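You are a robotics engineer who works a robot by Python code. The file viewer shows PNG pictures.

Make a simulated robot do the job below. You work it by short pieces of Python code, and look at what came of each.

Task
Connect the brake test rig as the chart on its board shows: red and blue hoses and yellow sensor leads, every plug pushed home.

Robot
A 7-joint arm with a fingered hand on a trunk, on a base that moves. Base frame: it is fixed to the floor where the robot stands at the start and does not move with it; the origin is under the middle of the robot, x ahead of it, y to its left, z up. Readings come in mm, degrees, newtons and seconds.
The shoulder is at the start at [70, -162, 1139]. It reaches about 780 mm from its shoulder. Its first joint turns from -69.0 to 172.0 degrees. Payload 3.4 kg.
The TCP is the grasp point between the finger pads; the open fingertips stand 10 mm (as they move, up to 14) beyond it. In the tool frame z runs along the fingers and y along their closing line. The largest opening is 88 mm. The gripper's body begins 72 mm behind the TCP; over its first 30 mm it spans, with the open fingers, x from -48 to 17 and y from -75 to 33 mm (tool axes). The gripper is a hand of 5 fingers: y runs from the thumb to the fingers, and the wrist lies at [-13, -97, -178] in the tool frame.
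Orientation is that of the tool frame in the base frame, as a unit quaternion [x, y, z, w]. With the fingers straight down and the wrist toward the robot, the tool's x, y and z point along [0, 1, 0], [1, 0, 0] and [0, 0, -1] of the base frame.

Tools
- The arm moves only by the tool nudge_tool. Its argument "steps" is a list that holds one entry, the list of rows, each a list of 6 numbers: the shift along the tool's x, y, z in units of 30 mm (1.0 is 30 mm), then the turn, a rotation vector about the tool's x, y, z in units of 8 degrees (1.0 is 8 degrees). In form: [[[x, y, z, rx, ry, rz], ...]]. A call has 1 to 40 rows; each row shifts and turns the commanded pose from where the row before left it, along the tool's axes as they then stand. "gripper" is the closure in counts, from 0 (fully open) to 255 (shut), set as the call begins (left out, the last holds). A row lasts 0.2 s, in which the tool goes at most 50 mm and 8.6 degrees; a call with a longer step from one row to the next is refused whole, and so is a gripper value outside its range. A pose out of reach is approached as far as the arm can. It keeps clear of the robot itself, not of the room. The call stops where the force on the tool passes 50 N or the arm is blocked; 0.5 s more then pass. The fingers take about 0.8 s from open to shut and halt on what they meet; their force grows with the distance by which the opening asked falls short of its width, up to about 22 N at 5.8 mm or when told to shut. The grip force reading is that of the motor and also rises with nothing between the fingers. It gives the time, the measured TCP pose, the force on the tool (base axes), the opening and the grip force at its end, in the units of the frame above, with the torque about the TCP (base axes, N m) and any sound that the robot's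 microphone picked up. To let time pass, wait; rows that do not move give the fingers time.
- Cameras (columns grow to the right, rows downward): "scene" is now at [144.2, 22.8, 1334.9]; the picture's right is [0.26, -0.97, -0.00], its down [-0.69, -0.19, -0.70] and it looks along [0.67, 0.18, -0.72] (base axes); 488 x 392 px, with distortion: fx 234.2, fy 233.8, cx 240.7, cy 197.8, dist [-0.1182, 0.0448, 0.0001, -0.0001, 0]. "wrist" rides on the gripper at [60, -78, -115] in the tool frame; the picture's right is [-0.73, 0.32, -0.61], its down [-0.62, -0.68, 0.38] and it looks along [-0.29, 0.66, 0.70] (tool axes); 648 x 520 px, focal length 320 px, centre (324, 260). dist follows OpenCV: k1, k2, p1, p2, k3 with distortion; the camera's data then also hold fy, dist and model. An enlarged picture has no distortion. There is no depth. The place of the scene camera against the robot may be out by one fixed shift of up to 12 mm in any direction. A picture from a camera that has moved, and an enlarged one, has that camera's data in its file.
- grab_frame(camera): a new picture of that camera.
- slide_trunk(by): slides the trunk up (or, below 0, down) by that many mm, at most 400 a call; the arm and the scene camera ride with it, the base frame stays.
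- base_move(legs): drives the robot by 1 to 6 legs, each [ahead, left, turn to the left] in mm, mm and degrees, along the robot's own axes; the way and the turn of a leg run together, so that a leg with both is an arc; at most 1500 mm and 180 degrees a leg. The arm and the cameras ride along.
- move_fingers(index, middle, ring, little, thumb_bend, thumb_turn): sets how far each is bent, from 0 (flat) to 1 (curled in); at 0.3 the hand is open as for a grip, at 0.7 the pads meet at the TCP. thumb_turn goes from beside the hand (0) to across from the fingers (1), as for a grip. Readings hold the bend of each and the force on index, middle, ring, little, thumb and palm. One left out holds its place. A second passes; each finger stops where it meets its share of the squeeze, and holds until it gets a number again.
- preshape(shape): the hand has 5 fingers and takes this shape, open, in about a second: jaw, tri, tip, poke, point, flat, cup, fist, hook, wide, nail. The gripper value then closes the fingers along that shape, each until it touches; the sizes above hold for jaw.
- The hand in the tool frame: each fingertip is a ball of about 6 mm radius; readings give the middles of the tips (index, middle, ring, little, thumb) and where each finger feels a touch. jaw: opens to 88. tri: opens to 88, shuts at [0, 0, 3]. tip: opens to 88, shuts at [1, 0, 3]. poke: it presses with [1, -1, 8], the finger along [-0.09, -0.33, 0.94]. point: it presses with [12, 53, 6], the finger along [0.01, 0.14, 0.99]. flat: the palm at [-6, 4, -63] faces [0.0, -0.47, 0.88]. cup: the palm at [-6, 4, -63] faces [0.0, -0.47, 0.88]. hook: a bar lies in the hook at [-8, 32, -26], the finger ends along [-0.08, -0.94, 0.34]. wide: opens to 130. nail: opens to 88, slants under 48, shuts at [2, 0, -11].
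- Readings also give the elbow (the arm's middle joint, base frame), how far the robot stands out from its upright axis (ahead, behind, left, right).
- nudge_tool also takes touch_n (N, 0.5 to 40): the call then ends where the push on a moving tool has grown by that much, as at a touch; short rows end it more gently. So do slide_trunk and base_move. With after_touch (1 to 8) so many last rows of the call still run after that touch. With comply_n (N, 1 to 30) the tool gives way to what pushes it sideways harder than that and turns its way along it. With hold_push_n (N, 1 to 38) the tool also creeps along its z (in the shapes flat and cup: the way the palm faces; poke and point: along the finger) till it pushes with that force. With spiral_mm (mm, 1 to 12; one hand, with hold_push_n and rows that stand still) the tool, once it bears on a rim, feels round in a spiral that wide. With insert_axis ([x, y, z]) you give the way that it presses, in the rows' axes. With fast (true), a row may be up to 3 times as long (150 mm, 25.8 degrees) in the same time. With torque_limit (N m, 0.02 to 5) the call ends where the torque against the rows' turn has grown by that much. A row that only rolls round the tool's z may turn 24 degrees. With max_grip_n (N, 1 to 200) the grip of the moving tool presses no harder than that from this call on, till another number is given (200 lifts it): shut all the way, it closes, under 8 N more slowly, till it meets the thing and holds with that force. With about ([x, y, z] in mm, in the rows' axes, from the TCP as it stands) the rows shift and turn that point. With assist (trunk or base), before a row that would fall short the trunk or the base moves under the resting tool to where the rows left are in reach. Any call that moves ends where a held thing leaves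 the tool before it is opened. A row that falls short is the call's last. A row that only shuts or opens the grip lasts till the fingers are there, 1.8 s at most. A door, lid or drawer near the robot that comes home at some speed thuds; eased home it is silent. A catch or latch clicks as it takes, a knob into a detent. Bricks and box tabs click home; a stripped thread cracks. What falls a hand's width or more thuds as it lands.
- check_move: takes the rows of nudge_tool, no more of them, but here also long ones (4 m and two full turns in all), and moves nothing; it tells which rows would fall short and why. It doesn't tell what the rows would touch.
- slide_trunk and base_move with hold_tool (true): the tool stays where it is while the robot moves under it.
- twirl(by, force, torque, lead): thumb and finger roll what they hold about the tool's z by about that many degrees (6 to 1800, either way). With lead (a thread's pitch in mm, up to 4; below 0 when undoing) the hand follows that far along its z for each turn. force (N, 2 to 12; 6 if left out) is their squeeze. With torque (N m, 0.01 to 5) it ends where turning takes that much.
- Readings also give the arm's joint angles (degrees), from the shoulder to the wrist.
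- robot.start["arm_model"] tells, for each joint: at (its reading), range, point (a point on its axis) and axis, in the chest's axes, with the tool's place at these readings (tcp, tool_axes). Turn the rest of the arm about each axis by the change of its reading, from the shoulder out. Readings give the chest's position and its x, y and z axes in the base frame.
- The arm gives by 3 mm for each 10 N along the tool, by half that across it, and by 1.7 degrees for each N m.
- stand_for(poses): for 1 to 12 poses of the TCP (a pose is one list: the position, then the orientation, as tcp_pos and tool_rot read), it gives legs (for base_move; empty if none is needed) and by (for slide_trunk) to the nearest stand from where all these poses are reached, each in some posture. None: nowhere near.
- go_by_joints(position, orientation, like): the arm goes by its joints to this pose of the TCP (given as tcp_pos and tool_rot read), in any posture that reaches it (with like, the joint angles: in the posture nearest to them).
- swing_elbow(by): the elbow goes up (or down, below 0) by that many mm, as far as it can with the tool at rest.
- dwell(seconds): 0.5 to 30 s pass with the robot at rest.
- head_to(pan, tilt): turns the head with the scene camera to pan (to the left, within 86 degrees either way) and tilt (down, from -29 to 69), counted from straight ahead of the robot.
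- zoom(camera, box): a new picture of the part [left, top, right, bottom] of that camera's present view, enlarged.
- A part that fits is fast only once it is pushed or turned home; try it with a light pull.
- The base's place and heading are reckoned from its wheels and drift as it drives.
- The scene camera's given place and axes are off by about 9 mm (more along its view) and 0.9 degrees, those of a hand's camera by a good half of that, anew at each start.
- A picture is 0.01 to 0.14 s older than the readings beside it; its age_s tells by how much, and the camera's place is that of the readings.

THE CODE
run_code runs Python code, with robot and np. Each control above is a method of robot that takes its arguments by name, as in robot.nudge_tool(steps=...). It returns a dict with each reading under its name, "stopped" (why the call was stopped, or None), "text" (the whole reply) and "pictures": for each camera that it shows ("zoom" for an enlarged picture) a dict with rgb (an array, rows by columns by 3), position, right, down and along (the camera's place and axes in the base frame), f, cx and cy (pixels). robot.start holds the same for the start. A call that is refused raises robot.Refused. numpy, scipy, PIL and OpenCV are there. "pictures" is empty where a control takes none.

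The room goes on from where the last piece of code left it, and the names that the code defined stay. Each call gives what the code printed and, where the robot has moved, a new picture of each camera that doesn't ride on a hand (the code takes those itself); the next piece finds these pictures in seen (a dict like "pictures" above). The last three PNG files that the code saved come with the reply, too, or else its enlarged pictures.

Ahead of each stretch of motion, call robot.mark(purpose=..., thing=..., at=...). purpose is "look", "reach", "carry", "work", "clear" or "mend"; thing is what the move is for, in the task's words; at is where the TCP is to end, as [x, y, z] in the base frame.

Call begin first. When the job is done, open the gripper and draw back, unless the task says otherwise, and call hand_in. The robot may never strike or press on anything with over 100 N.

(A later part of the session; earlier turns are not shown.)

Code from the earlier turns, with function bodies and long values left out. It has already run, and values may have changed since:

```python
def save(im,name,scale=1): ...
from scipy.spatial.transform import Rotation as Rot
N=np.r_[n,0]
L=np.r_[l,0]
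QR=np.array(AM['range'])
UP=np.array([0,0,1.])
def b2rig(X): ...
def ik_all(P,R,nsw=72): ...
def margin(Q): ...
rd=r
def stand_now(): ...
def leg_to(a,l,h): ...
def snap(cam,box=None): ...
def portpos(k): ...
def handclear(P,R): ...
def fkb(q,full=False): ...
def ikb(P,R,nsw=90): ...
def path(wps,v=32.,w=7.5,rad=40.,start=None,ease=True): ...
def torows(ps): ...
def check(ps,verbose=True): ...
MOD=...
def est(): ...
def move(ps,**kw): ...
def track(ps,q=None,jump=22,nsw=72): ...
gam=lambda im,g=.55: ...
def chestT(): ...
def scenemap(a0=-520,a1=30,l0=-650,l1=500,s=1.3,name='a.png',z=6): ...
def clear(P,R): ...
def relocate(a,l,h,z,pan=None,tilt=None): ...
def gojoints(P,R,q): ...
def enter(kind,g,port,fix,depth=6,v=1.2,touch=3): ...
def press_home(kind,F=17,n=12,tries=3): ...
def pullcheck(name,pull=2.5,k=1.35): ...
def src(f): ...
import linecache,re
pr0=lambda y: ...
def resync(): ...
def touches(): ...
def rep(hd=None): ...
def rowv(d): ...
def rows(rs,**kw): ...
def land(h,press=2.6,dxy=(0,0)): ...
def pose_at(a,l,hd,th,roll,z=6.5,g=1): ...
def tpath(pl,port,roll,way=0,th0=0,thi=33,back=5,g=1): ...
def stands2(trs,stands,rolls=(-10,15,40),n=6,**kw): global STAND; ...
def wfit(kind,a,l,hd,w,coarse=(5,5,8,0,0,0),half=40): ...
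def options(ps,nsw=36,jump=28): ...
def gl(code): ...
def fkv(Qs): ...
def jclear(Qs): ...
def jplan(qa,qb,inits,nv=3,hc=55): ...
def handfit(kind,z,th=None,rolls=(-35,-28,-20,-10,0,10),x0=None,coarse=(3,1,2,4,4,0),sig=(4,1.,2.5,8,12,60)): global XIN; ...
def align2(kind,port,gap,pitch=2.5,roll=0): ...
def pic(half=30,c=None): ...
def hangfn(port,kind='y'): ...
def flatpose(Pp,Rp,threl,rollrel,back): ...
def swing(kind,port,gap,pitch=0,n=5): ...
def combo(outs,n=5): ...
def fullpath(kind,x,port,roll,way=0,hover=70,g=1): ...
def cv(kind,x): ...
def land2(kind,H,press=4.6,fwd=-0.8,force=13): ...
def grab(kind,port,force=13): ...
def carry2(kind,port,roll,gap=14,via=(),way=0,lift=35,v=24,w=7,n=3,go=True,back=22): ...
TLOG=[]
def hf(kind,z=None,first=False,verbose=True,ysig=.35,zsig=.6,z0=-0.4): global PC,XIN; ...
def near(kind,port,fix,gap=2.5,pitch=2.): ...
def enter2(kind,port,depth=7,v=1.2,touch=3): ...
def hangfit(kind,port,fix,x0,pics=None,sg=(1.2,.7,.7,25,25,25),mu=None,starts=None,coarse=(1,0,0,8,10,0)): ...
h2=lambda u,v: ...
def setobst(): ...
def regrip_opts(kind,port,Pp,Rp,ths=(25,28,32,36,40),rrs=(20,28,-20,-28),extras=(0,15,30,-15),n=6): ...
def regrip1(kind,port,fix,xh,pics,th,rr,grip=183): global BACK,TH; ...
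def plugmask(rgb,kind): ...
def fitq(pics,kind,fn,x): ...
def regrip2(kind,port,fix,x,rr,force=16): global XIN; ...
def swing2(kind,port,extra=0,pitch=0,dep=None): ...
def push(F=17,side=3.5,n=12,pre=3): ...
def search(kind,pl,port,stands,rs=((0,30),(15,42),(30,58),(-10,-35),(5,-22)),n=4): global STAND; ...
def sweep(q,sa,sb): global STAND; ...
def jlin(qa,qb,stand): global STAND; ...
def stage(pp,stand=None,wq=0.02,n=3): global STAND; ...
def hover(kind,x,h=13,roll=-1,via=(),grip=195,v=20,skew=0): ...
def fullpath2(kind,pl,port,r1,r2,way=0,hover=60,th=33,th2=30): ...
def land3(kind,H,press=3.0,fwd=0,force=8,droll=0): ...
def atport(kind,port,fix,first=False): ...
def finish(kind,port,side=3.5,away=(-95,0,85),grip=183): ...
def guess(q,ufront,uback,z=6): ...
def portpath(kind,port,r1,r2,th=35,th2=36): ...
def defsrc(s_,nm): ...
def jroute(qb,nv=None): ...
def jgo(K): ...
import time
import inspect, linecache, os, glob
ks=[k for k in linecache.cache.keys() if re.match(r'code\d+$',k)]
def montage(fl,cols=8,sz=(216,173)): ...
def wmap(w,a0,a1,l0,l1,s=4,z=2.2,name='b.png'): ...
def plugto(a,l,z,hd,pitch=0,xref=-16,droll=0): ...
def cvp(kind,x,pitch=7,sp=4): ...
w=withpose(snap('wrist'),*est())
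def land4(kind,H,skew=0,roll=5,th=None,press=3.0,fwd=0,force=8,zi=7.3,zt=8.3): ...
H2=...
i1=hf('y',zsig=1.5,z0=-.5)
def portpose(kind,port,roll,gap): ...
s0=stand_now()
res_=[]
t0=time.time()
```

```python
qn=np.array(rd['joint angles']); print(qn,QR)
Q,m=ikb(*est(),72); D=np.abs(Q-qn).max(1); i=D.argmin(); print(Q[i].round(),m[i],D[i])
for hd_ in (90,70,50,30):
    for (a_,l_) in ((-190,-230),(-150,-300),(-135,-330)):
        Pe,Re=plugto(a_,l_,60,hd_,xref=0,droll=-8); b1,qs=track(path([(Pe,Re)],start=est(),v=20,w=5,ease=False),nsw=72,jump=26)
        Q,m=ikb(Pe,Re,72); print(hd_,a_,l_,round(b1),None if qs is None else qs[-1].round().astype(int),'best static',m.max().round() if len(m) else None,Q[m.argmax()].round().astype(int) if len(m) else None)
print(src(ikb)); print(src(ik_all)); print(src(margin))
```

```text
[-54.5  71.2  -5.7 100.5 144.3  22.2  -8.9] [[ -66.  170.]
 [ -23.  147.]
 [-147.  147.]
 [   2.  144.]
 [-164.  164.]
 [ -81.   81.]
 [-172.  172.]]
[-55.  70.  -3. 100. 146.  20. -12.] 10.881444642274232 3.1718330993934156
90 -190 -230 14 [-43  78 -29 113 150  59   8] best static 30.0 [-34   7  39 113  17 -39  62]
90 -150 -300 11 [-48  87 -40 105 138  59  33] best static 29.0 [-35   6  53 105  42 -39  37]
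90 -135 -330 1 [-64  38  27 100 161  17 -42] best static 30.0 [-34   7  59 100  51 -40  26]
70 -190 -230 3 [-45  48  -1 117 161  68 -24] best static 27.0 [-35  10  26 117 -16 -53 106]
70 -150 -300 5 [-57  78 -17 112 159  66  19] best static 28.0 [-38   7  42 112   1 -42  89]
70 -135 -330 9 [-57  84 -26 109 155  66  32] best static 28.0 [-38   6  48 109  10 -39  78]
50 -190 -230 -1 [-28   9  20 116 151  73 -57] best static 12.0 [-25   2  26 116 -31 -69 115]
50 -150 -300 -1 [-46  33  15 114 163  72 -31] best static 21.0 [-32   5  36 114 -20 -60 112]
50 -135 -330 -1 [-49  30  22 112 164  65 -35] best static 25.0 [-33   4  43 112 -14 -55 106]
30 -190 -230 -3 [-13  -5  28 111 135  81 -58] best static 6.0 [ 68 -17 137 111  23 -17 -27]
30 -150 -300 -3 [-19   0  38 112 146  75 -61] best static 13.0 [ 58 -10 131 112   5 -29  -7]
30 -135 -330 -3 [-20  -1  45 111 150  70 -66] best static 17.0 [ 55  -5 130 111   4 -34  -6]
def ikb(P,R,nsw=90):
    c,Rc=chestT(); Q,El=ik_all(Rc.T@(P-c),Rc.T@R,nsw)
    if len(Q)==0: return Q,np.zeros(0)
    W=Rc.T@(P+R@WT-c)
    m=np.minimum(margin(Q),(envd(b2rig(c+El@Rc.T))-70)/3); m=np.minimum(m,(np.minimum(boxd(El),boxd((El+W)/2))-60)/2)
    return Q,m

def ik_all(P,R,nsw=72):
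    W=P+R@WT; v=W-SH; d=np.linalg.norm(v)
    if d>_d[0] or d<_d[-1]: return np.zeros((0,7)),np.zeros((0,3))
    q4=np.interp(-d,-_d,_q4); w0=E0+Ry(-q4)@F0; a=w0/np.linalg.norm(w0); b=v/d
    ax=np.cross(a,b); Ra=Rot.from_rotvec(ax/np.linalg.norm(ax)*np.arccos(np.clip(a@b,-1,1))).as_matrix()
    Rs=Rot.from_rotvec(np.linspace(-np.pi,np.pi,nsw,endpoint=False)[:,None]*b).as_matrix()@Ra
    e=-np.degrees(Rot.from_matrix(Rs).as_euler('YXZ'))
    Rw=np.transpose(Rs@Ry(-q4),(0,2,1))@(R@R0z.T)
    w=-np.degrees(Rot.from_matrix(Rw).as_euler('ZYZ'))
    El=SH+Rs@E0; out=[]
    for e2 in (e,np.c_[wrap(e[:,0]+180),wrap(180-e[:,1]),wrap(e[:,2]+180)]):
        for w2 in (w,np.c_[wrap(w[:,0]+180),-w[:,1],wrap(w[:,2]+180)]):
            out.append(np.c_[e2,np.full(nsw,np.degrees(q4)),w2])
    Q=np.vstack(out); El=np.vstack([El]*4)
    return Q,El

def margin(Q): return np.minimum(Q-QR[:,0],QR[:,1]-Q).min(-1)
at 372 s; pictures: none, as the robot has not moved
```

```python
def manifold(P,R,n=48):
    c,Rc=chestT(); Q,El=ik_all(Rc.T@(P-c),Rc.T@R,n); Q2,m=ikb(P,R,n); E=b2rig(c+El@Rc.T)
    for i in range(len(Q)):
        if m[i]>-8: print(i//n,i%n,Q[i].round().astype(int),round(m[i]),E[i].round())
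manifold(*est())
for hd_,a_,l_ in ((70,-150,-300),(50,-135,-330)):
    Pe,Re=plugto(a_,l_,60,hd_,xref=0,droll=-8); ps=path([(Pe,Re)],start=est(),v=20,w=6); check(ps)
    Q,m=ikb(Pe,Re,72); print(jlin(qn,Q[m.argmax()],None))
```

```text
0 9 [  69   81 -153  100  -51  -43 -148] -6 [-196. -388.  452.]
0 10 [  37   85 -116  100  -50  -38 -154] 18 [-201. -413.  448.]
0 11 [ -22   84  -52  100  -49  -33 -161] 11 [-208. -437.  442.]
0 12 [ -46   80  -23  100  -46  -29 -169] 3 [-217. -460.  434.]
0 13 [ -53   75  -11  100  -42  -24 -179] -7 [-228. -481.  424.]
0 14 [-55  70  -3 100 -34 -20 168] 4 [-241. -500.  412.]
0 15 [-55  64   2 100 -22 -18 151] 11 [-256. -516.  399.]
0 16 [-54  59   7 100  -7 -16 130] 12 [-272. -530.  384.]
0 17 [-53  54  11 100  10 -16 108] 13 [-290. -541.  368.]
0 18 [-51  49  15 100  25 -18  88] 15 [-308. -548.  352.]
0 19 [-49  44  18 100  36 -21  72] 17 [-327. -552.  335.]
0 20 [-46  39  22 100  43 -25  60] 20 [-347. -553.  317.]
0 21 [-44  34  26 100  47 -29  51] 22 [-366. -551.  300.]
0 22 [-41  29  30 100  49 -34  43] 25 [-384. -545.  283.]
0 23 [-38  25  34 100  50 -39  36] 28 [-402. -536.  267.]
0 24 [-34  20  38 100  51 -44  30] 32 [-419. -523.  252.]
0 25 [-31  16  42 100  50 -48  25] 33 [-435. -508.  237.]
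0 26 [-27  13  46 100  49 -53  20] 28 [-449. -490.  225.]
0 27 [-23   9  51 100  48 -58  15] 23 [-461. -470.  214.]
0 28 [-19   6  55 100  46 -62  10] 19 [-471. -448.  204.]
0 29 [-14   3  60 100  44 -66   5] 15 [-479. -425.  197.]
0 30 [-10   1  66 100  41 -71   0] 10 [-484. -400.  192.]
0 31 [ -5  -1  71 100  38 -74  -5] 7 [-487. -375.  189.]
0 32 [  0  -3  76 100  35 -78 -10] 3 [-488. -349.  188.]
0 33 [  6  -4  82 100  32 -82 -15] -1 [-486. -323.  190.]
0 34 [ 11  -4  88 100  28 -85 -21] -4 [-481. -298.  194.]
0 35 [ 16  -4  93 100  24 -87 -26] -6 [-474. -274.  200.]
0 46 [ 64  26 147 100 -25 -87 -92] -6 [-298. -166.  359.]
0 47 [ 67  30 151 100 -29 -84 -97] -4 [-280. -175.  375.]
1 9 [  69   81 -153  100  129   43   32] -6 [-196. -388.  452.]
1 10 [  37   85 -116  100  130   38   26] 31 [-201. -413.  448.]
1 11 [-22  84 -52 100 131  33  19] 33 [-208. -437.  442.]
1 12 [-46  80 -23 100 134  29  11] 20 [-217. -460.  434.]
1 13 [-53  75 -11 100 138  24   1] 13 [-228. -481.  424.]
1 14 [-55  70  -3 100 146  20 -12] 11 [-241. -500.  412.]
1 15 [-55  64   2 100 158  18 -29] 6 [-256. -516.  399.]
1 17 [ -53   54   11  100 -170   16  -72] -6 [-290. -541.  368.]
1 18 [ -51   49   15  100 -155   18  -92] 9 [-308. -548.  352.]
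1 19 [ -49   44   18  100 -144   21 -108] 17 [-327. -552.  335.]
1 20 [ -46   39   22  100 -137   25 -120] 20 [-347. -553.  317.]
1 21 [ -44   34   26  100 -133   29 -129] 22 [-366. -551.  300.]
1 22 [ -41   29   30  100 -131   34 -137] 25 [-384. -545.  283.]
1 23 [ -38   25   34  100 -130   39 -144] 28 [-402. -536.  267.]
1 24 [ -34   20   38  100 -129   44 -150] 22 [-419. -523.  252.]
1 25 [ -31   16   42  100 -130   48 -155] 17 [-435. -508.  237.]
1 26 [ -27   13   46  100 -131   53 -160] 12 [-449. -490.  225.]
1 27 [ -23    9   51  100 -132   58 -165] 7 [-461. -470.  214.]
1 28 [ -19    6   55  100 -134   62 -170] 2 [-471. -448.  204.]
1 29 [ -14    3   60  100 -136   66 -175] -3 [-479. -425.  197.]
1 30 [ -10    1   66  100 -139   71  180] -8 [-484. -400.  192.]
1 31 [  -5   -1   71  100 -142   74  175] -3 [-487. -375.  189.]
1 32 [   0   -3   76  100 -145   78  170] 2 [-488. -349.  188.]
1 33 [   6   -4   82  100 -148   82  165] -1 [-486. -323.  190.]
1 34 [  11   -4   88  100 -152   85  159] -4 [-481. -298.  194.]
1 35 [  16   -4   93  100 -156   87  154] -6 [-474. -274.  200.]
1 46 [ 64  26 147 100 155  87  88] -6 [-298. -166.  359.]
1 47 [ 67  30 151 100 151  84  83] -4 [-280. -175.  375.]
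2 11 [ 158   96  128  100  -49  -33 -161] 11 [-208. -437.  442.]
2 21 [ 136  146 -154  100   47  -29   51] -7 [-366. -551.  300.]
2 22 [ 139  151 -150  100   49  -34   43] -4 [-384. -545.  283.]
3 11 [158  96 128 100 131  33  19] 12 [-208. -437.  442.]
3 21 [ 136  146 -154  100 -133   29 -129] -7 [-366. -551.  300.]
3 22 [ 139  151 -150  100 -131   34 -137] -4 [-384. -545.  283.]
10 rows; hand clearance 35.0 | every row is in reach
{'hand': 47, 'elbow': 163, 'body': 66, 'dev': 87, 'len': 300, 'sink': 0}
13 rows; hand clearance 35.0 | would fall short: row 11 (row 11: joint 5 at its end (1 is at the shoulder); short by 9.0 mm and 6.0 degrees; another posture of the arm reaches the last pose; with assist the robot looks for a place from which the rows are in reach)
{'hand': 49, 'elbow': 154, 'body': 50, 'dev': 82, 'len': 354, 'sink': 0}
at 372 s; pictures: scene
```

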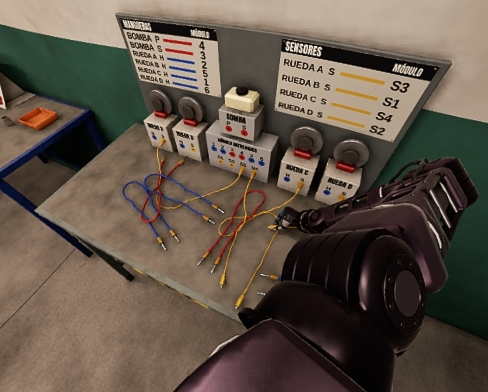

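```python
res_=[]
for r_ in (0,-12):
  Pt,Rt=portpose('y','S2',r_,14); Pi=Pt+N*26
  for hd_e,ae,le in ((25,-135,-15),(45,-135,-40)):
    Pe,Re=plugto(ae,le,65,hd_e,xref=0,droll=-8)
    for l_ in (-75,0,75,150):
      for h_ in (30,45,60,75):
        st=(-680,l_,h_,s0[3])
        try:
            STAND=st; c1,R1=chestT(); Q,val=options(path([(Pt,Rt),(Pi,Rt)],start=(Pe,Re),v=40,w=10,ease=False,rad=0),nsw=48,jump=26)
            STAND=None; c0,R0=chestT(); Pp_,Rp_=c0+R0@R1.T@(Pe-c1),R0@R1.T@Re
            if handclear(Pp_,Rp_)<20 or len(Q)==0: continue
            k=(Q[:,1]>2)&(Q[:,5]<0)
            if not k.any(): continue
            i=np.nonzero(k)[0][val[k].argmax()]
            res_.append((round(val[i]),r_,hd_e,st[1:3],b2rig(Pp_).round().tolist(),Q[i].round().astype(int).tolist(),Q[i]))
        finally: STAND=None
res_.sort(key=lambda t:-t[0])
for r in res_[:12]: print(r[:-1],jlin(qn,r[-1],None))
```

```text
(26, 0, 45, (150, 60), [-103.0, -431.0, 66.0], [-40, 6, 59, 101, 19, -37, 75]) {'hand': 32, 'elbow': 170, 'body': 68, 'dev': 100, 'len': 406, 'sink': 0}
(25, -12, 45, (150, 60), [-103.0, -431.0, 66.0], [-40, 6, 59, 101, 19, -37, 75]) {'hand': 32, 'elbow': 170, 'body': 68, 'dev': 100, 'len': 406, 'sink': 0}
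(23, 0, 45, (150, 75), [-135.0, -577.0, 66.0], [-6, 2, 117, 94, 33, -58, 12]) {'hand': 5, 'elbow': 119, 'body': 46, 'dev': 344, 'len': 962, 'sink': 0}
(22, 0, 25, (150, 60), [-111.0, -405.0, 67.0], [-40, 11, 44, 108, -11, -58, 120]) {'hand': 48, 'elbow': 170, 'body': 88, 'dev': 64, 'len': 382, 'sink': 0}
(22, 0, 25, (150, 75), [-137.0, -550.0, 66.0], [16, 4, 125, 104, 7, -53, 21]) {'hand': 33, 'elbow': 124, 'body': 53, 'dev': 442, 'len': 1175, 'sink': 0}
(22, 0, 45, (150, 45), [-109.0, -281.0, 67.0], [-43, 28, 31, 104, 0, -40, 109]) {'hand': 46, 'elbow': 186, 'body': 167, 'dev': 65, 'len': 263, 'sink': 0}
(22, -12, 45, (150, 75), [-135.0, -577.0, 66.0], [-6, 2, 117, 94, 33, -58, 12]) {'hand': 5, 'elbow': 119, 'body': 46, 'dev': 344, 'len': 962, 'sink': 0}
(21, -12, 25, (150, 60), [-111.0, -405.0, 67.0], [-44, 15, 40, 108, -11, -59, 127]) {'hand': 38, 'elbow': 178, 'body': 108, 'dev': 62, 'len': 376, 'sink': 0}
(21, -12, 45, (150, 45), [-109.0, -281.0, 67.0], [-43, 28, 31, 104, 0, -40, 109]) {'hand': 46, 'elbow': 186, 'body': 167, 'dev': 65, 'len': 263, 'sink': 0}
(19, 0, 45, (75, 60), [-122.0, -358.0, 67.0], [-45, 15, 40, 109, -4, -45, 110]) {'hand': 46, 'elbow': 179, 'body': 105, 'dev': 64, 'len': 319, 'sink': 0}
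(19, -12, 25, (150, 45), [-124.0, -258.0, 67.0], [-25, 11, 35, 109, -16, -61, 107]) {'hand': 48, 'elbow': 142, 'body': 86, 'dev': 103, 'len': 330, 'sink': 0}
(19, -12, 45, (75, 60), [-122.0, -358.0, 67.0], [-45, 15, 40, 109, -4, -45, 110]) {'hand': 46, 'elbow': 179, 'body': 105, 'dev': 64, 'len': 319, 'sink': 0}
at 372 s; pictures: none, as the robot has not moved
```

```python
r=res_[5]; print(r[:-1]); qb=r[-1]; st=(-680,150,45,s0[3])
print('sweep',sweep(qb,s0,st)); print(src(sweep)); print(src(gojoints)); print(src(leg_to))
Qs=np.linspace(qn,qb,9); print(np.array([b2rig(fkb(q_)[0]) for q_ in Qs]).round())
gojoints(*fkb(qb),qb); rep()
i1=hf('y',zsig=1.5,z0=-.5); w=snap('wrist'); save(np.hstack([gam(w['rgb'],.8),i1]),'a.png')
```

```text
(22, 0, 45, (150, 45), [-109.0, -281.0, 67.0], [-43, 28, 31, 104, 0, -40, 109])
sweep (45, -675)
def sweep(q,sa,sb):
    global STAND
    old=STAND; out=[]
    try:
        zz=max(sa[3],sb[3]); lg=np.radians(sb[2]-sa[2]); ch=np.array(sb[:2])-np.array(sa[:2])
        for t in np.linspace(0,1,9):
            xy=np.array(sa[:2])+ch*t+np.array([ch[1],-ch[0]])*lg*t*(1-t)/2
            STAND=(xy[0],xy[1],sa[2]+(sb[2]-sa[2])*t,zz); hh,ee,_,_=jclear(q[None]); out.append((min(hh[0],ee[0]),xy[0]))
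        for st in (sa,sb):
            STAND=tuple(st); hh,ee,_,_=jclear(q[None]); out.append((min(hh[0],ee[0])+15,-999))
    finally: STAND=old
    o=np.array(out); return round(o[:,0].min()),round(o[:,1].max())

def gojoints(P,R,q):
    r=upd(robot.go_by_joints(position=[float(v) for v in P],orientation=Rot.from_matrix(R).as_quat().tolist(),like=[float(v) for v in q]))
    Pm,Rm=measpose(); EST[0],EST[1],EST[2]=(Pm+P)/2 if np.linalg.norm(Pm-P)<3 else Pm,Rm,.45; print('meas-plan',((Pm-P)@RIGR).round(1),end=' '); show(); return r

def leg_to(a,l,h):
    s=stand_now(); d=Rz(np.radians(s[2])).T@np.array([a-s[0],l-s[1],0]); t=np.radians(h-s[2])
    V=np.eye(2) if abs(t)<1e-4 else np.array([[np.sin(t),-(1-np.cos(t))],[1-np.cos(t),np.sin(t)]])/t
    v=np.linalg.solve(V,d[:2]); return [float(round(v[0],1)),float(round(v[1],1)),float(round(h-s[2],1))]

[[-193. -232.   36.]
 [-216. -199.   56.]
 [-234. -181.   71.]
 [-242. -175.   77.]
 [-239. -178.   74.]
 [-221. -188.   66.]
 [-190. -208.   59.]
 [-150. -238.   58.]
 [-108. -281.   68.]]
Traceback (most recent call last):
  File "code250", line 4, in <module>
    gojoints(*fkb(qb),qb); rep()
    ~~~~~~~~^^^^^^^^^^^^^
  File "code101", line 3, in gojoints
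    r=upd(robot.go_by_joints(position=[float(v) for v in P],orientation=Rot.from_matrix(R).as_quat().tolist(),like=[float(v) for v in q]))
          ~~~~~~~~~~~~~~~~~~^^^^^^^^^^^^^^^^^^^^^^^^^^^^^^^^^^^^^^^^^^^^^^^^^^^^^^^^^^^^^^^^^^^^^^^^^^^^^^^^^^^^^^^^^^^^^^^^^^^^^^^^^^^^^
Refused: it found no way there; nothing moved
at 372 s; pictures: scene
```

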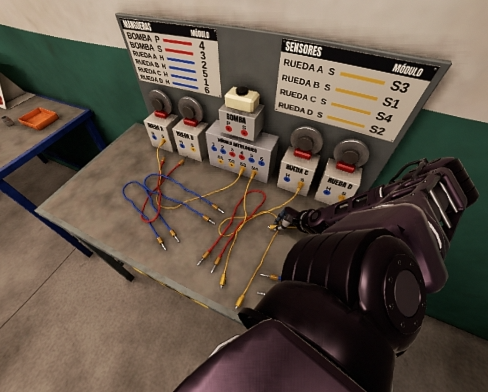

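```python
Pb,Rb=fkb(qb); P,R=est()
ps=path([(P+UP*45,R)],start=est(),v=20); move(ps)
qn=np.array(rd['joint angles']); Pb2=Pb+UP*22; Q,m=ikb(Pb2,Rb,144); qb2=Q[np.abs(Q-qb).max(1).argmin()]; print(qb2.round(),jlin(qn,qb2,None))
try:
    gojoints(Pb2,Rb,qb2); rep()
except robot.Refused as e: print('refused',e)
i1=hf('y',zsig=1.5,z0=-.5); w=snap('wrist'); save(np.hstack([gam(w['rgb'],.8),i1]),'a.png')
```

```text
meas-plan [-0.3 -2.   0.6] 0.15 t 373.7 tcp(rig) [-191.1 -233.5   81.9] F(rig) [ 0.  -0.2  0.3] w 6.5 gf 8.5 ff [7.8, 0.1, 0.0, 0.1, 7.7, 0.0] q [-42, 96, -37, 110, 132, 40, 25]
   > touch: [[1.1, 6.1, 3.9], -, -, -, [-0.4, -7.4, 3.1]]
[-47.  30.  32. 108.   1. -43. 112.] {'hand': 57, 'elbow': 199, 'body': 179, 'dev': 41, 'len': 427, 'sink': 2}
refused it found no way there; nothing moved
   61.4 [ -0.9  -0.1  -1.2   2.4   3.5 -18.3] tip [-203.7 -205.1   76.6]
plug axis [-0.386  0.921 -0.054] centre [-195.1 -225.7   77.8] in tool [ 4.7 -0.7  7.9]
  PC [ 0.47 -0.51  3.31]
at 374 s; pictures: scene, a.png
```

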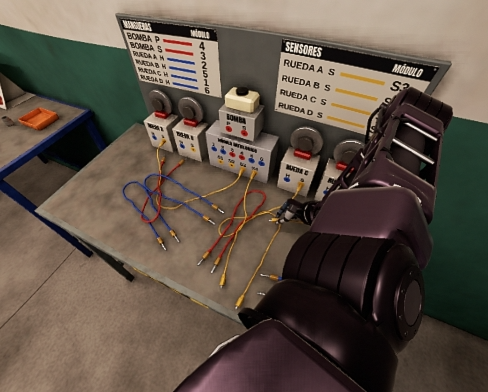

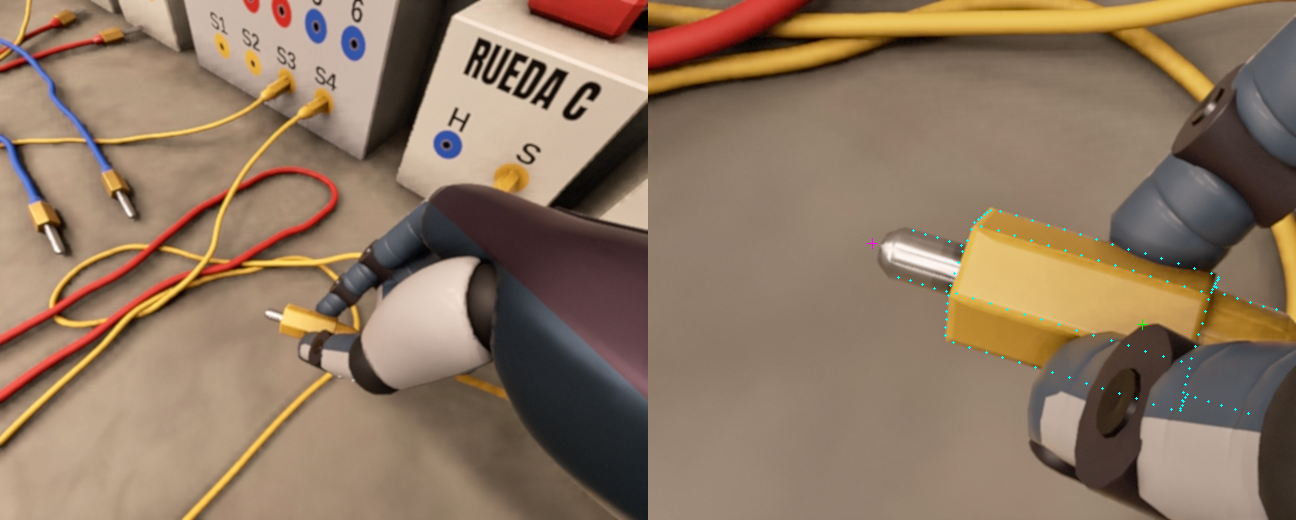

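```python
qn=np.array(rd['joint angles']); s0=stand_now(); res_=[]
t0=time.time()
for r_ in (0,-12):
  Pt,Rt=portpose('y','S2',r_,14); Pi=Pt+N*26
  for hd_e,ae,le in ((20,-135,-10),(40,-140,-40),(60,-150,-70)):
    Pe,Re=plugto(ae,le,70,hd_e,xref=0,droll=-8)
    for l_ in (0,100,200,300,380):
      for h_ in (-30,-15,0,15,30):
        st=(-680,l_,h_,s0[3])
        try:
            STAND=st; c1,R1=chestT()
            STAND=None; c0,R0=chestT(); Pp_,Rp_=c0+R0@R1.T@(Pe-c1),R0@R1.T@Re
            if handclear(Pp_,Rp_)<20: continue
            b1,qs=track(path([(Pp_,Rp_)],start=est(),v=25,w=7,ease=False),nsw=72,jump=26)
            if b1<0: continue
            STAND=st; b2,q2=track(path([(Pt,Rt),(Pi,Rt)],start=(Pe,Re),v=25,w=7,ease=False,rad=0),q=qs[-1],nsw=72,jump=26)
            if b2>0: res_.append((round(min(b1,b2)),r_,hd_e,st[1:3],round(b1),round(b2),b2rig(Pp_).round().tolist(),qs[-1].round().astype(int).tolist(),q2[-1].round().astype(int).tolist()))
        finally: STAND=None
for r in sorted(res_,reverse=True)[:12]: print(r)
print(time.time()-t0)
# static options at S2 in the J6>0 branch
Pt,Rt=portpose('y','S2',-5,0)
for zz in (499,420,340):
  for l_ in (0,150,300):
    for h_ in (-30,0,30):
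        STAND=(-680,l_,h_,zz); Q,m=ikb(Pt,Rt,72); STAND=None
        if len(Q):
            k=(Q[:,5]>0)&(Q[:,4]>0)
            if k.any(): i=np.nonzero(k)[0][m[k].argmax()]; print(zz,l_,h_,round(m[i]),Q[i].round().astype(int))
```

```text
39.8978316783905
499 0 30 15 [ 48  -8  45  21  79  66 -27]
499 150 30 21 [ 28  -2  35  59 111  60 -56]
499 300 30 32 [ 23   9  48  61 123  47 -72]
420 0 30 7 [ 40 -16  32  57  96  73 -54]
420 150 0 8 [ 42 -15  -4  43 119  72 -52]
420 150 30 15 [ 30  -8  39  78 112  65 -75]
420 300 0 19 [ 37  -4   9  55 125  61 -70]
420 300 30 26 [ 27   4  53  80 128  55 -93]
340 0 30 2 [ 42 -19  30  72  97  79 -68]
340 150 0 3 [ 41 -20   2  61 115  78 -69]
340 150 30 11 [ 36 -12  42  90 110  68 -90]
340 300 0 13 [ 40 -10  17  70 123  67 -87]
340 300 30 19 [  77   -4  109   92  120   18 -152]
at 374 s; pictures: none, as the robot has not moved
```

```python
def ridden(st,PR=None):
    global STAND
    P,R=PR or est()
    try: STAND=st; c1,R1=chestT()
    finally: STAND=None
    c0,R0=chestT(); return c1+R1@R0.T@(P-c0),R1@R0.T@R
res_=[]
for r_ in (0,-12):
  Pt,Rt=portpose('y','S2',r_,14); Pi=Pt+N*26
  for l_ in (100,150,200,250,300):
      for h_ in (15,30,45,60):
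        st=(-680,l_,h_,s0[3]); Pe,Re=ridden(st)
        try:
            STAND=st; b2,q2=track(path([(Pt-N*25+UP*10,Rt),(Pt,Rt),(Pi,Rt)],start=(Pe,Re),v=25,w=7,ease=False,rad=0),q=qn,nsw=72,jump=26)
            if b2>0: res_.append((round(b2),r_,st[1:3],b2rig(Pe).round().tolist(),q2[len(q2)//2].round().astype(int).tolist(),q2[-1].round().astype(int).tolist()))
        finally: STAND=None
for r in sorted(res_,reverse=True)[:14]: print(r)
```

```text
at 374 s; pictures: none, as the robot has not moved
```

```python
def trace(ps,q,jump=26,nsw=72):
    prevQ=q[None];val=np.array([99.])
    for n_,(P,R) in enumerate(ps[1:]):
        Q,m=ikb(P,R,nsw)
        if len(Q)==0: print(n_,'unreachable'); return
        D=np.abs(Q[:,None]-prevQ[None]).max(2); V=np.where(D<jump,val[None]-1e-3*D,-999)
        val=np.minimum(V.max(1),m)+1e-3*m; prevQ=Q; i=val.argmax(); print(n_,b2rig(P).round(),round(val[i]),Q[i].round().astype(int),'static',round(m.max()),Q[m.argmax()].round().astype(int))
st=(-680,200,30,s0[3]); Pe,Re=ridden(st); Pt,Rt=portpose('y','S2',0,14)
STAND=st; trace(path([(Pt-N*25+UP*10,Rt),(Pt,Rt),(Pt+N*26,Rt)],start=(Pe,Re),v=25,w=7,ease=False,rad=0),qn); STAND=None
```

```text
0 [-219.  -31.   80.] 19 [-45  92 -29 110 145  41  15] static 30 [-36  22  38 110  38 -48  50]
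1 [-202.  -24.   76.] 5 [-46  86 -20 110 159  43   1] static 32 [-33  21  34 110  26 -49  62]
2 [-185.  -18.   73.] -4 [-26  82 -34 110 168  49  -5] static 32 [-33  28  26 110  13 -49  85]
3 [-168.  -12.   70.] -10 [  0  81 -58 109 174  56  -4] static 28 [-35  49   6 109   0 -53 128]
4 [-152.   -6.   67.] -13 [-26  42   6 106 177  61 -56] static 23 [-11   5  38 106  -3 -58  69]
5 [-135.    1.   64.] -13 [-19  34   7 103 172  66 -59] static 22 [ -7   4  35 103 -14 -59  79]
6 [-118.    7.   61.] -13 [-11  27   9  99 165  70 -62] static 20 [ -2   4  32  99 -23 -61  89]
7 [-101.   13.   58.] -13 [ -4  20  12  93 157  72 -63] static 18 [  2   4  30  93 -32 -63  99]
8 [-84.  19.  54.] -13 [  9   2  31  86 138  63 -75] static 17 [  9   2  31  86 -42 -63 105]
9 [-67.  25.  50.] -13 [ 16   1  34  78 129  63 -68] static 18 [ 16   1  34  78 -51 -63 112]
10 [-44.  25.  42.] -13 [ 21   1  37  69 125  58 -66] static 23 [ 21   1  37  69 -55 -58 114]
11 [-19.  25.  42.] -13 [ 27   3  41  60 120  55 -65] static 26 [ 27   3  41  60 -60 -55 115]
at 374 s; pictures: none, as the robot has not moved
```

```python
def jrows(K,step=6.):
    ps=[est()]; P0_,R0_=fkb(K[0]); dP=est()[0]-P0_; dR=R0_.T@est()[1]
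    for a_,b_ in zip(K[:-1],K[1:]):
        ts=np.linspace(0,1,201); F=[fkb(a_+(b_-a_)*t) for t in ts]; last=0
        for i in range(1,201):
            dq=np.abs(b_-a_).max()*(ts[i]-ts[last]); 
            if i==200 or dq>step*2.2 or np.linalg.norm(F[i][0]-F[last][0])>22 or np.degrees(Rot.from_matrix(F[last][1].T@F[i][1]).magnitude())>step:
                ps.append((F[i][0]+dP,F[i][1]@dR)); last=i
    return ps
Ptest,Rtest=plugto(-150,-300,80,40,xref=0,droll=-8)
for K in ([qn,qb2],[qn,np.array([-50,60,5,105,110,-22,30.]),qb2],[qn,np.array([-48,75,-10,105,125,-20,20.]),np.array([-44,40,25,102,60,-35,60.]),qb2]):
    ps=jrows(np.array(K,float)); ext=path([(Ptest,Rtest)],start=ps[-1],v=45,w=8.4,ease=False)
    print([b2rig(p[0]).round().astype(int).tolist() for p in ps[::3]]); check(ps); check(ps+ext[1:])
```

```text
[[-191, -233, 82], [-247, -193, 83], [-303, -157, 96], [-291, -141, 92], [-227, -165, 82], [-170, -204, 80], [-122, -258, 85]]
20 rows; hand clearance 50.9 | every row is in reach
25 rows; hand clearance 50.9 | every row is in reach
[[-191, -233, 82], [-251, -206, 65], [-311, -184, 69], [-314, -195, 72], [-255, -205, 57], [-191, -227, 58], [-133, -260, 74]]
20 rows; hand clearance 46.0 | every row is in reach
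25 rows; hand clearance 46.0 | would fall short: row 21, 22, 23, 24, 25 (row 21: joint 5 at its end (1 is at the shoulder); short by 3.0 mm and 2.0 degrees; another posture of the arm reaches the last pose; with assist the robot looks for a place from which the rows are in reach)
[[-191, -233, 82], [-254, -224, 58], [-318, -224, 56], [-339, -212, 67], [-280, -185, 67], [-214, -200, 63], [-176, -228, 58], [-131, -263, 71]]
23 rows; hand clearance 39.1 | every row is in reach
28 rows; hand clearance 39.1 | would fall short: row 24, 25, 26, 27, 28 (row 24: joint 5 at its end (1 is at the shoulder); short by 3.0 mm and 3.0 degrees; another posture of the arm reaches the last pose; with assist the robot looks for a place from which the rows are in reach)
at 374 s; pictures: scene
```

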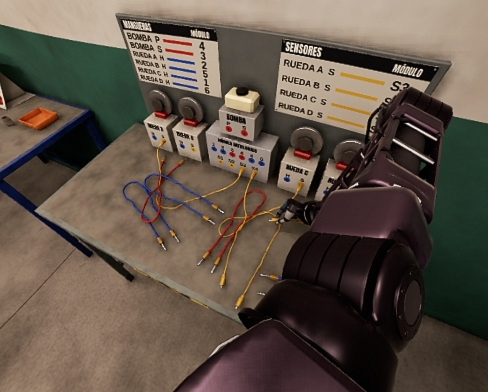

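```python
st=(-680,150,45,s0[3])
def backmap(st,P,R):
    global STAND
    try: STAND=st; c1,R1=chestT()
    finally: STAND=None
    c0,R0=chestT(); return c0+R0@R1.T@(P-c1),R0@R1.T@R
Pt,Rt=portpose('y','S2',-6,14); tail=[backmap(st,Pt-N*30+UP*10,Rt),backmap(st,Pt,Rt),backmap(st,Pt+N*30,Rt)]
def tryps(ps,tail):
    ext=path(tail,start=ps[-1],v=45,w=8.4,ease=False,rad=0); allp=ps+ext[1:]
    if len(allp)>41: return 'too long'
    return robot.check_move(steps=[torows(allp)])['text'].split('fingertips at')[0].strip()[:110]
Pb2,Rb=fkb(qb2); P,R=est(); cands={}
ps=jrows(np.array([qn,qb2]),7.); print('jlin',len(ps),tryps(ps,tail)); cands['jlin']=ps
for k in (0.3,0.55,0.8):
    n=len(ps); lin=[P+(Pb2-P)*u for u in np.linspace(0,1,n)]; ps2=[(l_+(p[0]-l_)*k,p[1]) for l_,p in zip(lin,ps)]; print(k,tryps(ps2,tail)); cands[k]=ps2
print([np.degrees(Rot.from_matrix(R.T@p[1]).magnitude()).round() for p in ps])
```

```text
jlin 20 every row is in reach
0.3 would fall short: row 20, 21, 22, 23, 24, 25, 26 (row 20: joint 5 at its end (1 is at the shoulder); short by 
0.55 would fall short: row 20, 21, 22, 23, 24, 25, 26 (row 20: joint 5 at its end (1 is at the shoulder); short by 
0.8 would fall short: row 20, 21, 22, 23, 24, 25, 26 (row 20: joint 5 at its end (1 is at the shoulder); short by 
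[np.float64(0.0), np.float64(5.0), np.float64(10.0), np.float64(15.0), np.float64(20.0), np.float64(24.0), np.float64(29.0), np.float64(32.0), np.float64(30.0), np.float64(25.0), np.float64(21.0), np.float64(17.0), np.float64(15.0), np.float64(15.0), np.float64(17.0), np.float64(20.0), np.float64(25.0), np.float64(29.0), np.float64(34.0), np.float64(39.0)]
at 374 s; pictures: scene
```

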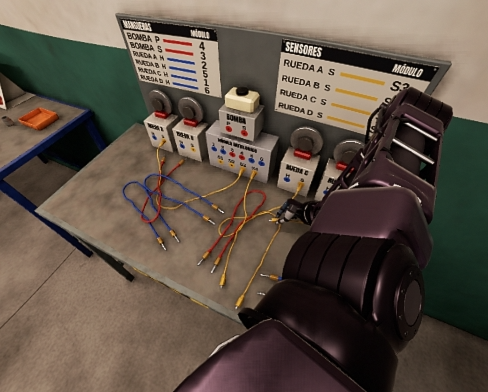

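```python
move(cands['jlin']); rep()
i1=hf('y',zsig=1.5,z0=-.5); w=snap('wrist'); save(np.hstack([gam(w['rgb'],.8),i1]),'a.png')
print(tryps([est()],tail))
```

```text
meas-plan [-2.1 -1.9 -2.6] 0.37 t 378.1 tcp(rig) [-108.  -285.    86.4] F(rig) [ 0.2  0.7 -0.5] w 5.6 gf 8.1 ff [8.3, 0.1, 0.1, 0.0, 8.4, 0.1] q [-37, 91, -42, 108, 159, 60, 30]
   > touch: [[1.2, 6.4, 2.9], -, -, -, [-0.2, -7.1, 3.4]]
  tip 0 [0.  9.7 4.3] z 83.75 touch(along,left,up) [-3.1  1.1  1.9] f 8.3
  tip 4 [ -0.3 -11.5   3.1] z 84.71 touch(along,left,up) [ 4.3 -1.1 -0.2] f 8.4
   61.5 [ -0.8  -0.   -1.    4.2   5.5 -20. ] tip [-101.1 -254.3   82.7]
   57.6 [ -0.8  -0.   -1.3   4.    5.  -26.4] tip [-101.  -254.3   82.6]
plug axis [ 0.236  0.972 -0.011] centre [-106.4 -276.1   82.9] in tool [ 4.7 -1.   8. ]
  PC [ 0.34 -0.51  3.28]
would fall short: row 1, 2, 3, 4, 5, 6, 7 (row 1: joint 5 at its end (1 is at the shoulder); short by 13.0 mm
at 378 s; pictures: scene, a.png
```

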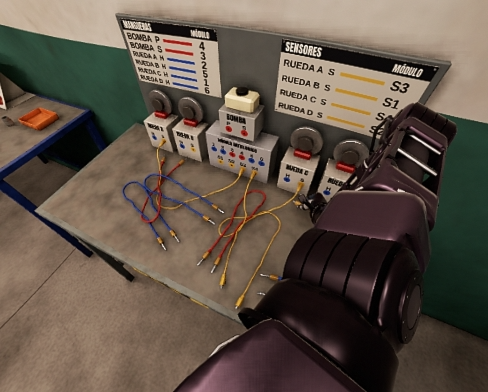

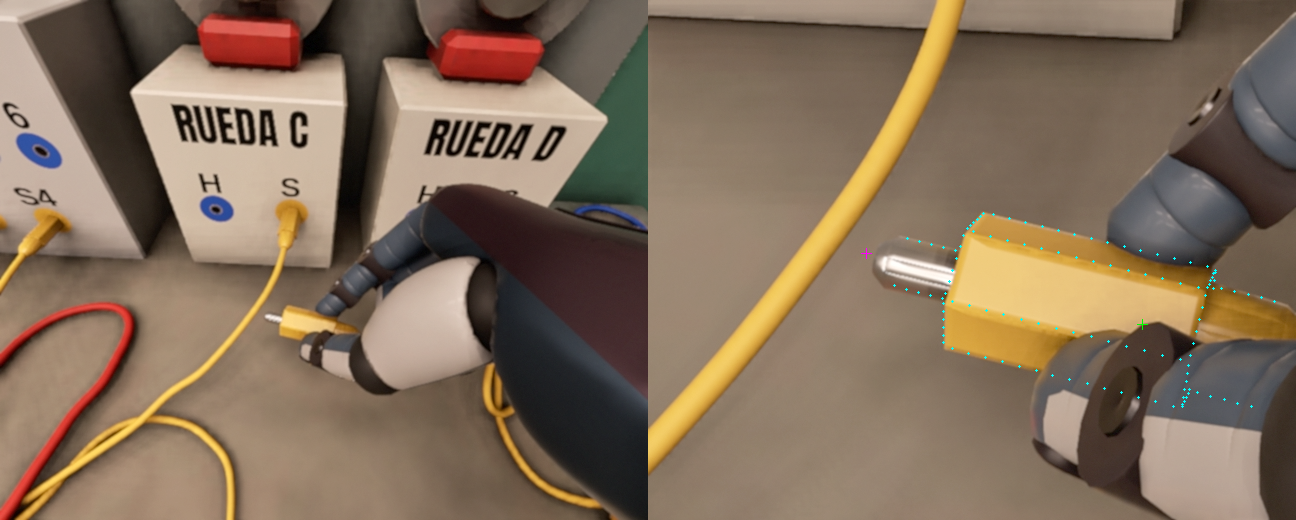

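```python
qn=np.array(rd['joint angles']); manifold(*est(),n=36)
for k in ks:
    pass
hist=[k for k in linecache.cache if re.match(r'code\d+$',k) and 'gojoints(' in ''.join(linecache.cache[k][2])]
print(hist)
```

```text
0 0 [ 75  36 152 108  -6 -77 -84] -5 [-255. -185.  411.]
0 10 [ -72   72   10  108  -20  -52 -175] -6 [-236. -506.  445.]
0 11 [-68  65  13 108 -19 -49 175] -3 [-256. -530.  426.]
0 12 [-64  57  16 108 -16 -47 164] 2 [-279. -549.  405.]
0 13 [-60  50  20 108 -13 -44 152] 6 [-304. -563.  382.]
0 14 [-56  43  24 108  -9 -43 140] 10 [-331. -570.  357.]
0 15 [-52  37  28 108  -5 -42 127] 14 [-357. -571.  332.]
0 16 [-47  30  32 108   0 -41 114] 19 [-383. -566.  307.]
0 17 [-43  24  36 108   5 -42 101] 23 [-408. -554.  282.]
0 18 [-38  18  41 108   9 -43  88] 28 [-431. -536.  260.]
0 19 [-32  13  47 108  13 -44  76] 34 [-452. -514.  239.]
0 20 [-27   8  52 108  16 -47  64] 31 [-469. -486.  222.]
0 21 [-21   4  58 108  19 -49  53] 27 [-482. -455.  208.]
0 22 [-14   0  65 108  20 -52  42] 18 [-491. -421.  198.]
0 23 [ -7  -2  72 108  21 -55  32] 11 [-495. -385.  192.]
0 24 [  0  -4  79 108  21 -58  23] 7 [-495. -348.  190.]
0 25 [  7  -5  86 108  21 -61  13] 4 [-490. -312.  193.]
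0 26 [ 15  -5  93 108  20 -64   4] 4 [-481. -277.  200.]
0 27 [ 22  -4 101 108  19 -67  -5] 12 [-468. -244.  211.]
0 28 [ 30  -3 108 108  17 -70 -14] 11 [-450. -216.  227.]
0 29 [ 37   0 115 108  15 -72 -22] 9 [-430. -191.  245.]
0 30 [ 43   4 121 108  12 -74 -31] 7 [-407. -172.  266.]
0 31 [ 49   8 127 108   9 -76 -40] 5 [-382. -159.  289.]
0 32 [ 55  13 133 108   6 -77 -49] 4 [-355. -151.  314.]
0 33 [ 60  18 138 108   3 -78 -57] 3 [-329. -150.  339.]
0 34 [ 65  24 143 108   0 -78 -66] 3 [-303. -156.  364.]
0 35 [ 70  30 148 108  -3 -78 -75] -1 [-278. -168.  389.]
1 10 [-72  72  10 108 160  52   5] -6 [-236. -506.  445.]
1 11 [-68  65  13 108 161  49  -5] -2 [-256. -530.  426.]
1 12 [-64  57  16 108 164  47 -16] 0 [-279. -549.  405.]
1 13 [-60  50  20 108 167  44 -28] -3 [-304. -563.  382.]
1 14 [-56  43  24 108 171  43 -40] -7 [-331. -570.  357.]
1 18 [ -38   18   41  108 -171   43  -92] -7 [-431. -536.  260.]
1 19 [ -32   13   47  108 -167   44 -104] -3 [-452. -514.  239.]
1 20 [ -27    8   52  108 -164   47 -116] 0 [-469. -486.  222.]
1 21 [ -21    4   58  108 -161   49 -127] 3 [-482. -455.  208.]
1 22 [ -14    0   65  108 -160   52 -138] 4 [-491. -421.  198.]
1 23 [  -7   -2   72  108 -159   55 -148] 5 [-495. -385.  192.]
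1 24 [   0   -4   79  108 -159   58 -157] 5 [-495. -348.  190.]
1 25 [   7   -5   86  108 -159   61 -167] 4 [-490. -312.  193.]
1 26 [  15   -5   93  108 -160   64 -176] -4 [-481. -277.  200.]
1 27 [  22   -4  101  108 -161   67  175] -3 [-468. -244.  211.]
1 28 [  30   -3  108  108 -163   70  166] 1 [-450. -216.  227.]
1 29 [  37    0  115  108 -165   72  158] -1 [-430. -191.  245.]
1 30 [  43    4  121  108 -168   74  149] -4 [-407. -172.  266.]
1 31 [  49    8  127  108 -171   76  140] -7 [-382. -159.  289.]
2 7 [ -72   94  -10  108  -21  -61 -146] -6 [-196. -410.  478.]
2 15 [ 128  143 -152  108   -5  -42  127] -5 [-357. -571.  332.]
2 16 [ 133  150 -148  108    0  -41  114] -3 [-383. -566.  307.]
3 7 [-72  94 -10 108 159  61  34] -6 [-196. -410.  478.]
['code101', 'code162', 'code186', 'code211', 'code221', 'code250', 'code251', 'code258']
at 378 s; pictures: none, as the robot has not moved
```

```python
done=False
for tq in ([-38,18,41,108,9,-43,88],[-43,28,31,104,0,-40,109],[-45,45,15,108,60,-25,70],[-42,70,-15,108,120,-20,30],[-40,85,-35,108,150,25,30]):
    tq=np.array(tq,float); Pq,Rq=fkb(tq); j=jlin(qn,tq,None); print(tq,b2rig(Pq).round(),j)
    if j['hand']<35: continue
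    if tq[5]>0: break
    try:
        gojoints(Pq,Rq,tq); done=True; break
    except robot.Refused as e: print('   refused',e)
if done:
    rep(); i1=hf('y',zsig=1.5,z0=-.5); w=snap('wrist'); save(np.hstack([gam(w['rgb'],.8),i1]),'a.png')
```

```text
[-38.  18.  41. 108.   9. -43.  88.] [-111. -285.   85.] {'hand': 56, 'elbow': 181, 'body': 123, 'dev': 270, 'len': 572, 'sink': 4}
   refused it found no way there; nothing moved
[-43.  28.  31. 104.   0. -40. 109.] [-107. -278.   69.] {'hand': 47, 'elbow': 188, 'body': 168, 'dev': 254, 'len': 528, 'sink': 2}
   refused it found no way there; nothing moved
[-45.  45.  15. 108.  60. -25.  70.] [-268. -163.   79.] {'hand': 63, 'elbow': 199, 'body': 223, 'dev': 38, 'len': 330, 'sink': 3}
   refused it found no way there; nothing moved
[-42.  70. -15. 108. 120. -20.  30.] [-391. -214.   72.] {'hand': 35, 'elbow': 199, 'body': 107, 'dev': 50, 'len': 315, 'sink': 21}
meas-plan [-0.5 -0.2  0.9] t 380.3 tcp(rig) [-391.  -214.6   73.3] F(rig) [-0.2 -0.3 -0.4] w 5.2 gf 8.4 ff [7.9, 0.1, 0.0, 0.0, 7.7, 0.1] q [-42, 71, -15, 109, 120, -20, 31]
   > touch: [[1.4, 5.4, 2.9], -, -, -, [0.8, -5.5, 3.5]]
  tip 0 [1.7 9.9 4.6] z 65.17999999999999 touch(along,left,up) [-0.2 -2.9  3.8] f 7.9
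  tip 4 [  0.6 -10.    2. ] z 80.58 touch(along,left,up) [ 0.4  2.8 -3.8] f 7.7
   48.9 [ -0.5  -0.   -0.3   4.8   7.4 -21.3] tip [-412.7 -192.4   79.7]
plug axis [-0.627  0.729  0.274] centre [-398.7 -208.7   73.5] in tool [ 5.5 -0.7  7.7]
  PC [ 0.72 -0.16  3.29]
at 380 s; pictures: scene, a.png
```

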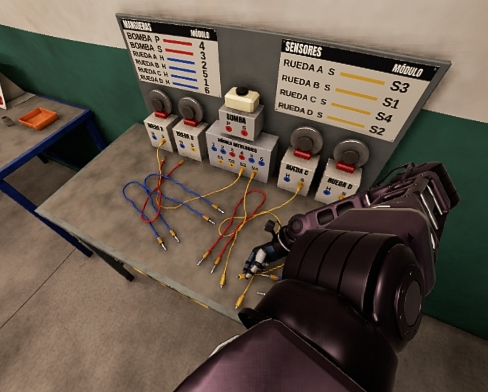

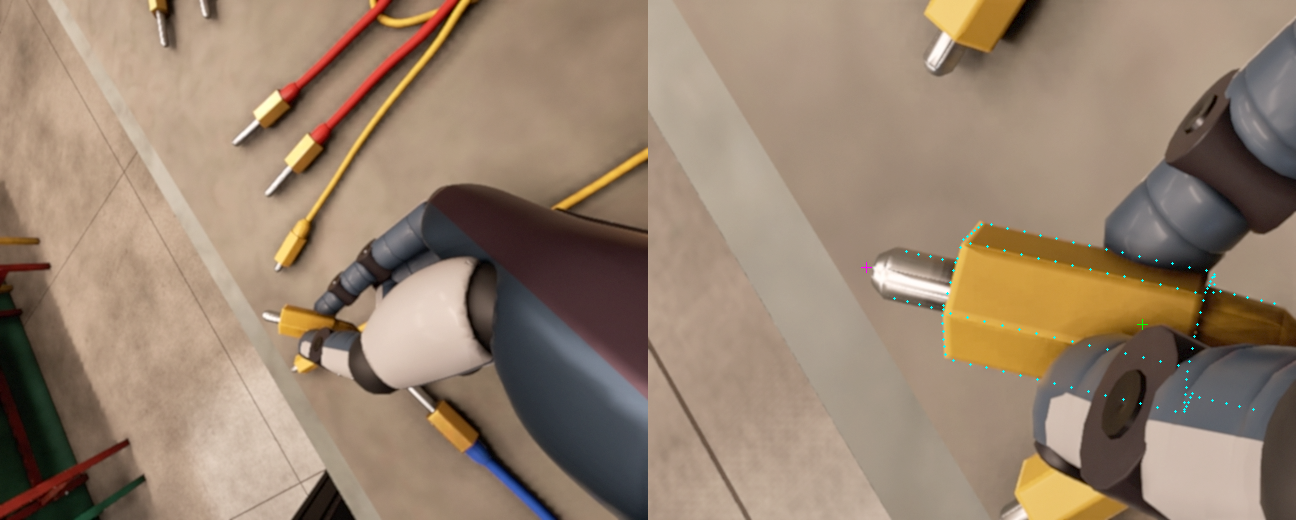

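```python
qn=np.array(rd['joint angles']); tq=np.array([-38,18,41,108,9,-43,88.])
def jtry(tq,fr=(1,.66,.5,.33),minhand=35):
    for it in range(5):
        qn=np.array(rd['joint angles'])
        if np.abs(qn-tq).max()<12: return True
        for u in fr:
            k=qn+(tq-qn)*u; j=jlin(qn,k,None); print(u,k.round(),b2rig(fkb(k)[0]).round(),j)
            if j['hand']<minhand: continue
            try: gojoints(*fkb(k),k); break
            except robot.Refused as e: print('   refused')
        else: return False
        if u==1: return True
    return False
jtry(tq); rep()
i1=hf('y',zsig=1.5,z0=-.5); w=snap('wrist'); save(np.hstack([gam(w['rgb'],.8),i1]),'a.png')
Pe,Re=ridden(st); print(b2rig(Pe).round(),sweep(np.array(rd['joint angles']),s0,st))
Pt,Rt=portpose('y','S2',-6,14); print(tryps([est()],[backmap(st,Pt-N*30+UP*10,Rt),backmap(st,Pt,Rt),backmap(st,Pt+N*30,Rt)]))
```

```text
1 [-38.  18.  41. 108.   9. -43.  88.] [-113. -285.   84.] {'hand': 47, 'elbow': 179, 'body': 106, 'dev': 93, 'len': 372, 'sink': 0}
meas-plan [ 0.6 -0.4  0.6] t 383.2 tcp(rig) [-111.7 -286.1   83.9] F(rig) [ 0.4 -0.1  0.6] w 5.7 gf 8.6 ff [8.6, 0.0, 0.1, 0.1, 8.5, 0.0] q [-38, 18, 41, 108, 9, -43, 88]
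   > touch: [[1.2, 5.5, 2.8], -, -, -, [1.3, -5.9, 2.8]]
  tip 0 [1.  8.4 3.5] z 82.32 touch(along,left,up) [-2.8  0.6  0.7] f 8.6
  tip 4 [  0.6 -10.    2. ] z 83.53999999999999 touch(along,left,up) [ 4.2 -0.2 -0.3] f 8.5
   57.7 [  0.5  -0.   -1.6   2.9   4.8 -28.8] tip [-104.3 -253.8   80.2]
plug axis [ 0.254  0.967 -0.006] centre [-110.  -275.5   80.4] in tool [ 6.1 -0.4  8.8]
  PC [ 0.95 -0.13  3.02]
[-147.  -47.   86.] (57, -675)
every row is in reach
at 383 s; pictures: scene, a.png
```

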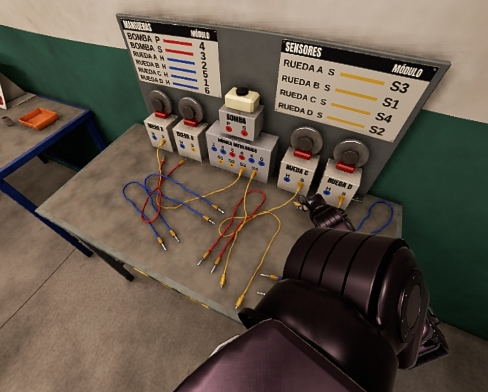

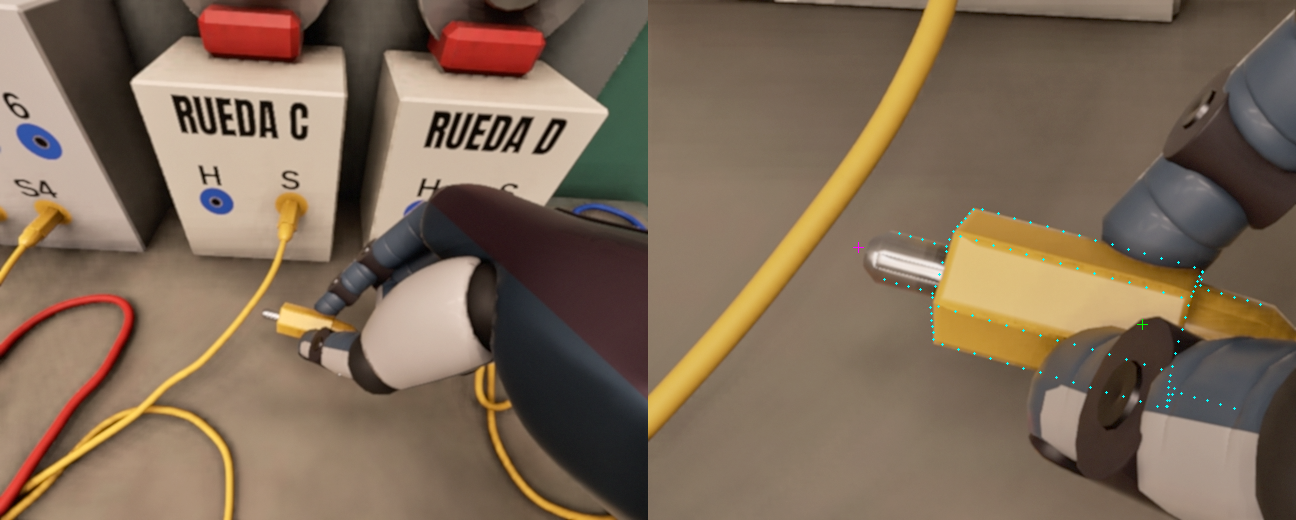

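```python
relocate(-680,150,45,s0[3],pan=-50,tilt=50); print(np.round(stand_now())); rep()
i1=hf('y',zsig=1.5,z0=-.5); w=snap('wrist'); save(np.hstack([gam(w['rgb'],.8),i1]),'a.png')
full=scenemap(-520,30,-650,300,1.2,'b.png')
```

```text
t 386.4 tcp(rig) [-147.3  -38.2   82.1] F(rig) [-0.3 -0.6 -0.2] w 5.8 gf 7.7 ff [8.2, 0.0, 0.0, 0.1, 8.2, 0.0] q [-38, 18, 41, 108, 9, -43, 88]
   > touch: [[1.6, 5.9, 3.2], -, -, -, [-0.3, -6.2, 2.2]]
[('BH', -3.5, 1.2), ('AH', -3.6, 1.8), ('BS', -3.5, 1.0)]
[('6', -3.7, -0.2), ('5', -3.5, 0.0), ('2', -3.4, 0.5), ('1', -3.2, 0.5), ('S', -3.4, 0.1), ('P', -3.3, 0.3), ('4', -3.3, 0.2), ('3', -3.3, 0.3), ('S2', -3.3, 0.2), ('S1', -3.3, 0.4)]
[('DH', -4.7, -1.4), ('CH', -4.1, -0.5)]
rig [717.761 206.485 880.957  15.661] +- [1.16  1.318 0.795 0.075] sc 0.0014 cost 47.8 635
 ES [ -7.094   2.711 -24.362  -0.675  -0.047   0.343   0.001] [ 2.007 -1.199  1.554] 
 EW [-2.495 -0.803  7.297 -0.048 -0.157 -0.093  0.001] +- [0.302 0.329 0.477 0.055 0.051 0.038 0.001]
stand [-685.4  145.4   46.7  499.5]
[-685.  145.   47.  500.]
  tip 0 [1.  8.4 3.5] z 82.64999999999999 touch(along,left,up) [-1.6  1.8  0.9] f 8.2
  tip 4 [-0.1 -9.9  4.2] z 81.67999999999999 touch(along,left,up) [ 3.  -1.8  1.6] f 8.2
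   59.4 [ -0.5   0.   -1.8   3.3   3.5 -23.6] tip [-126.1  -16.    81. ]
plug axis [0.675 0.737 0.018] centre [-141.3  -32.5   80.6] in tool [ 5.5 -0.6  8.5]
  PC [ 1.18 -0.14  3.16]
at 388 s; pictures: scene, z.png, a.png, b.png
```

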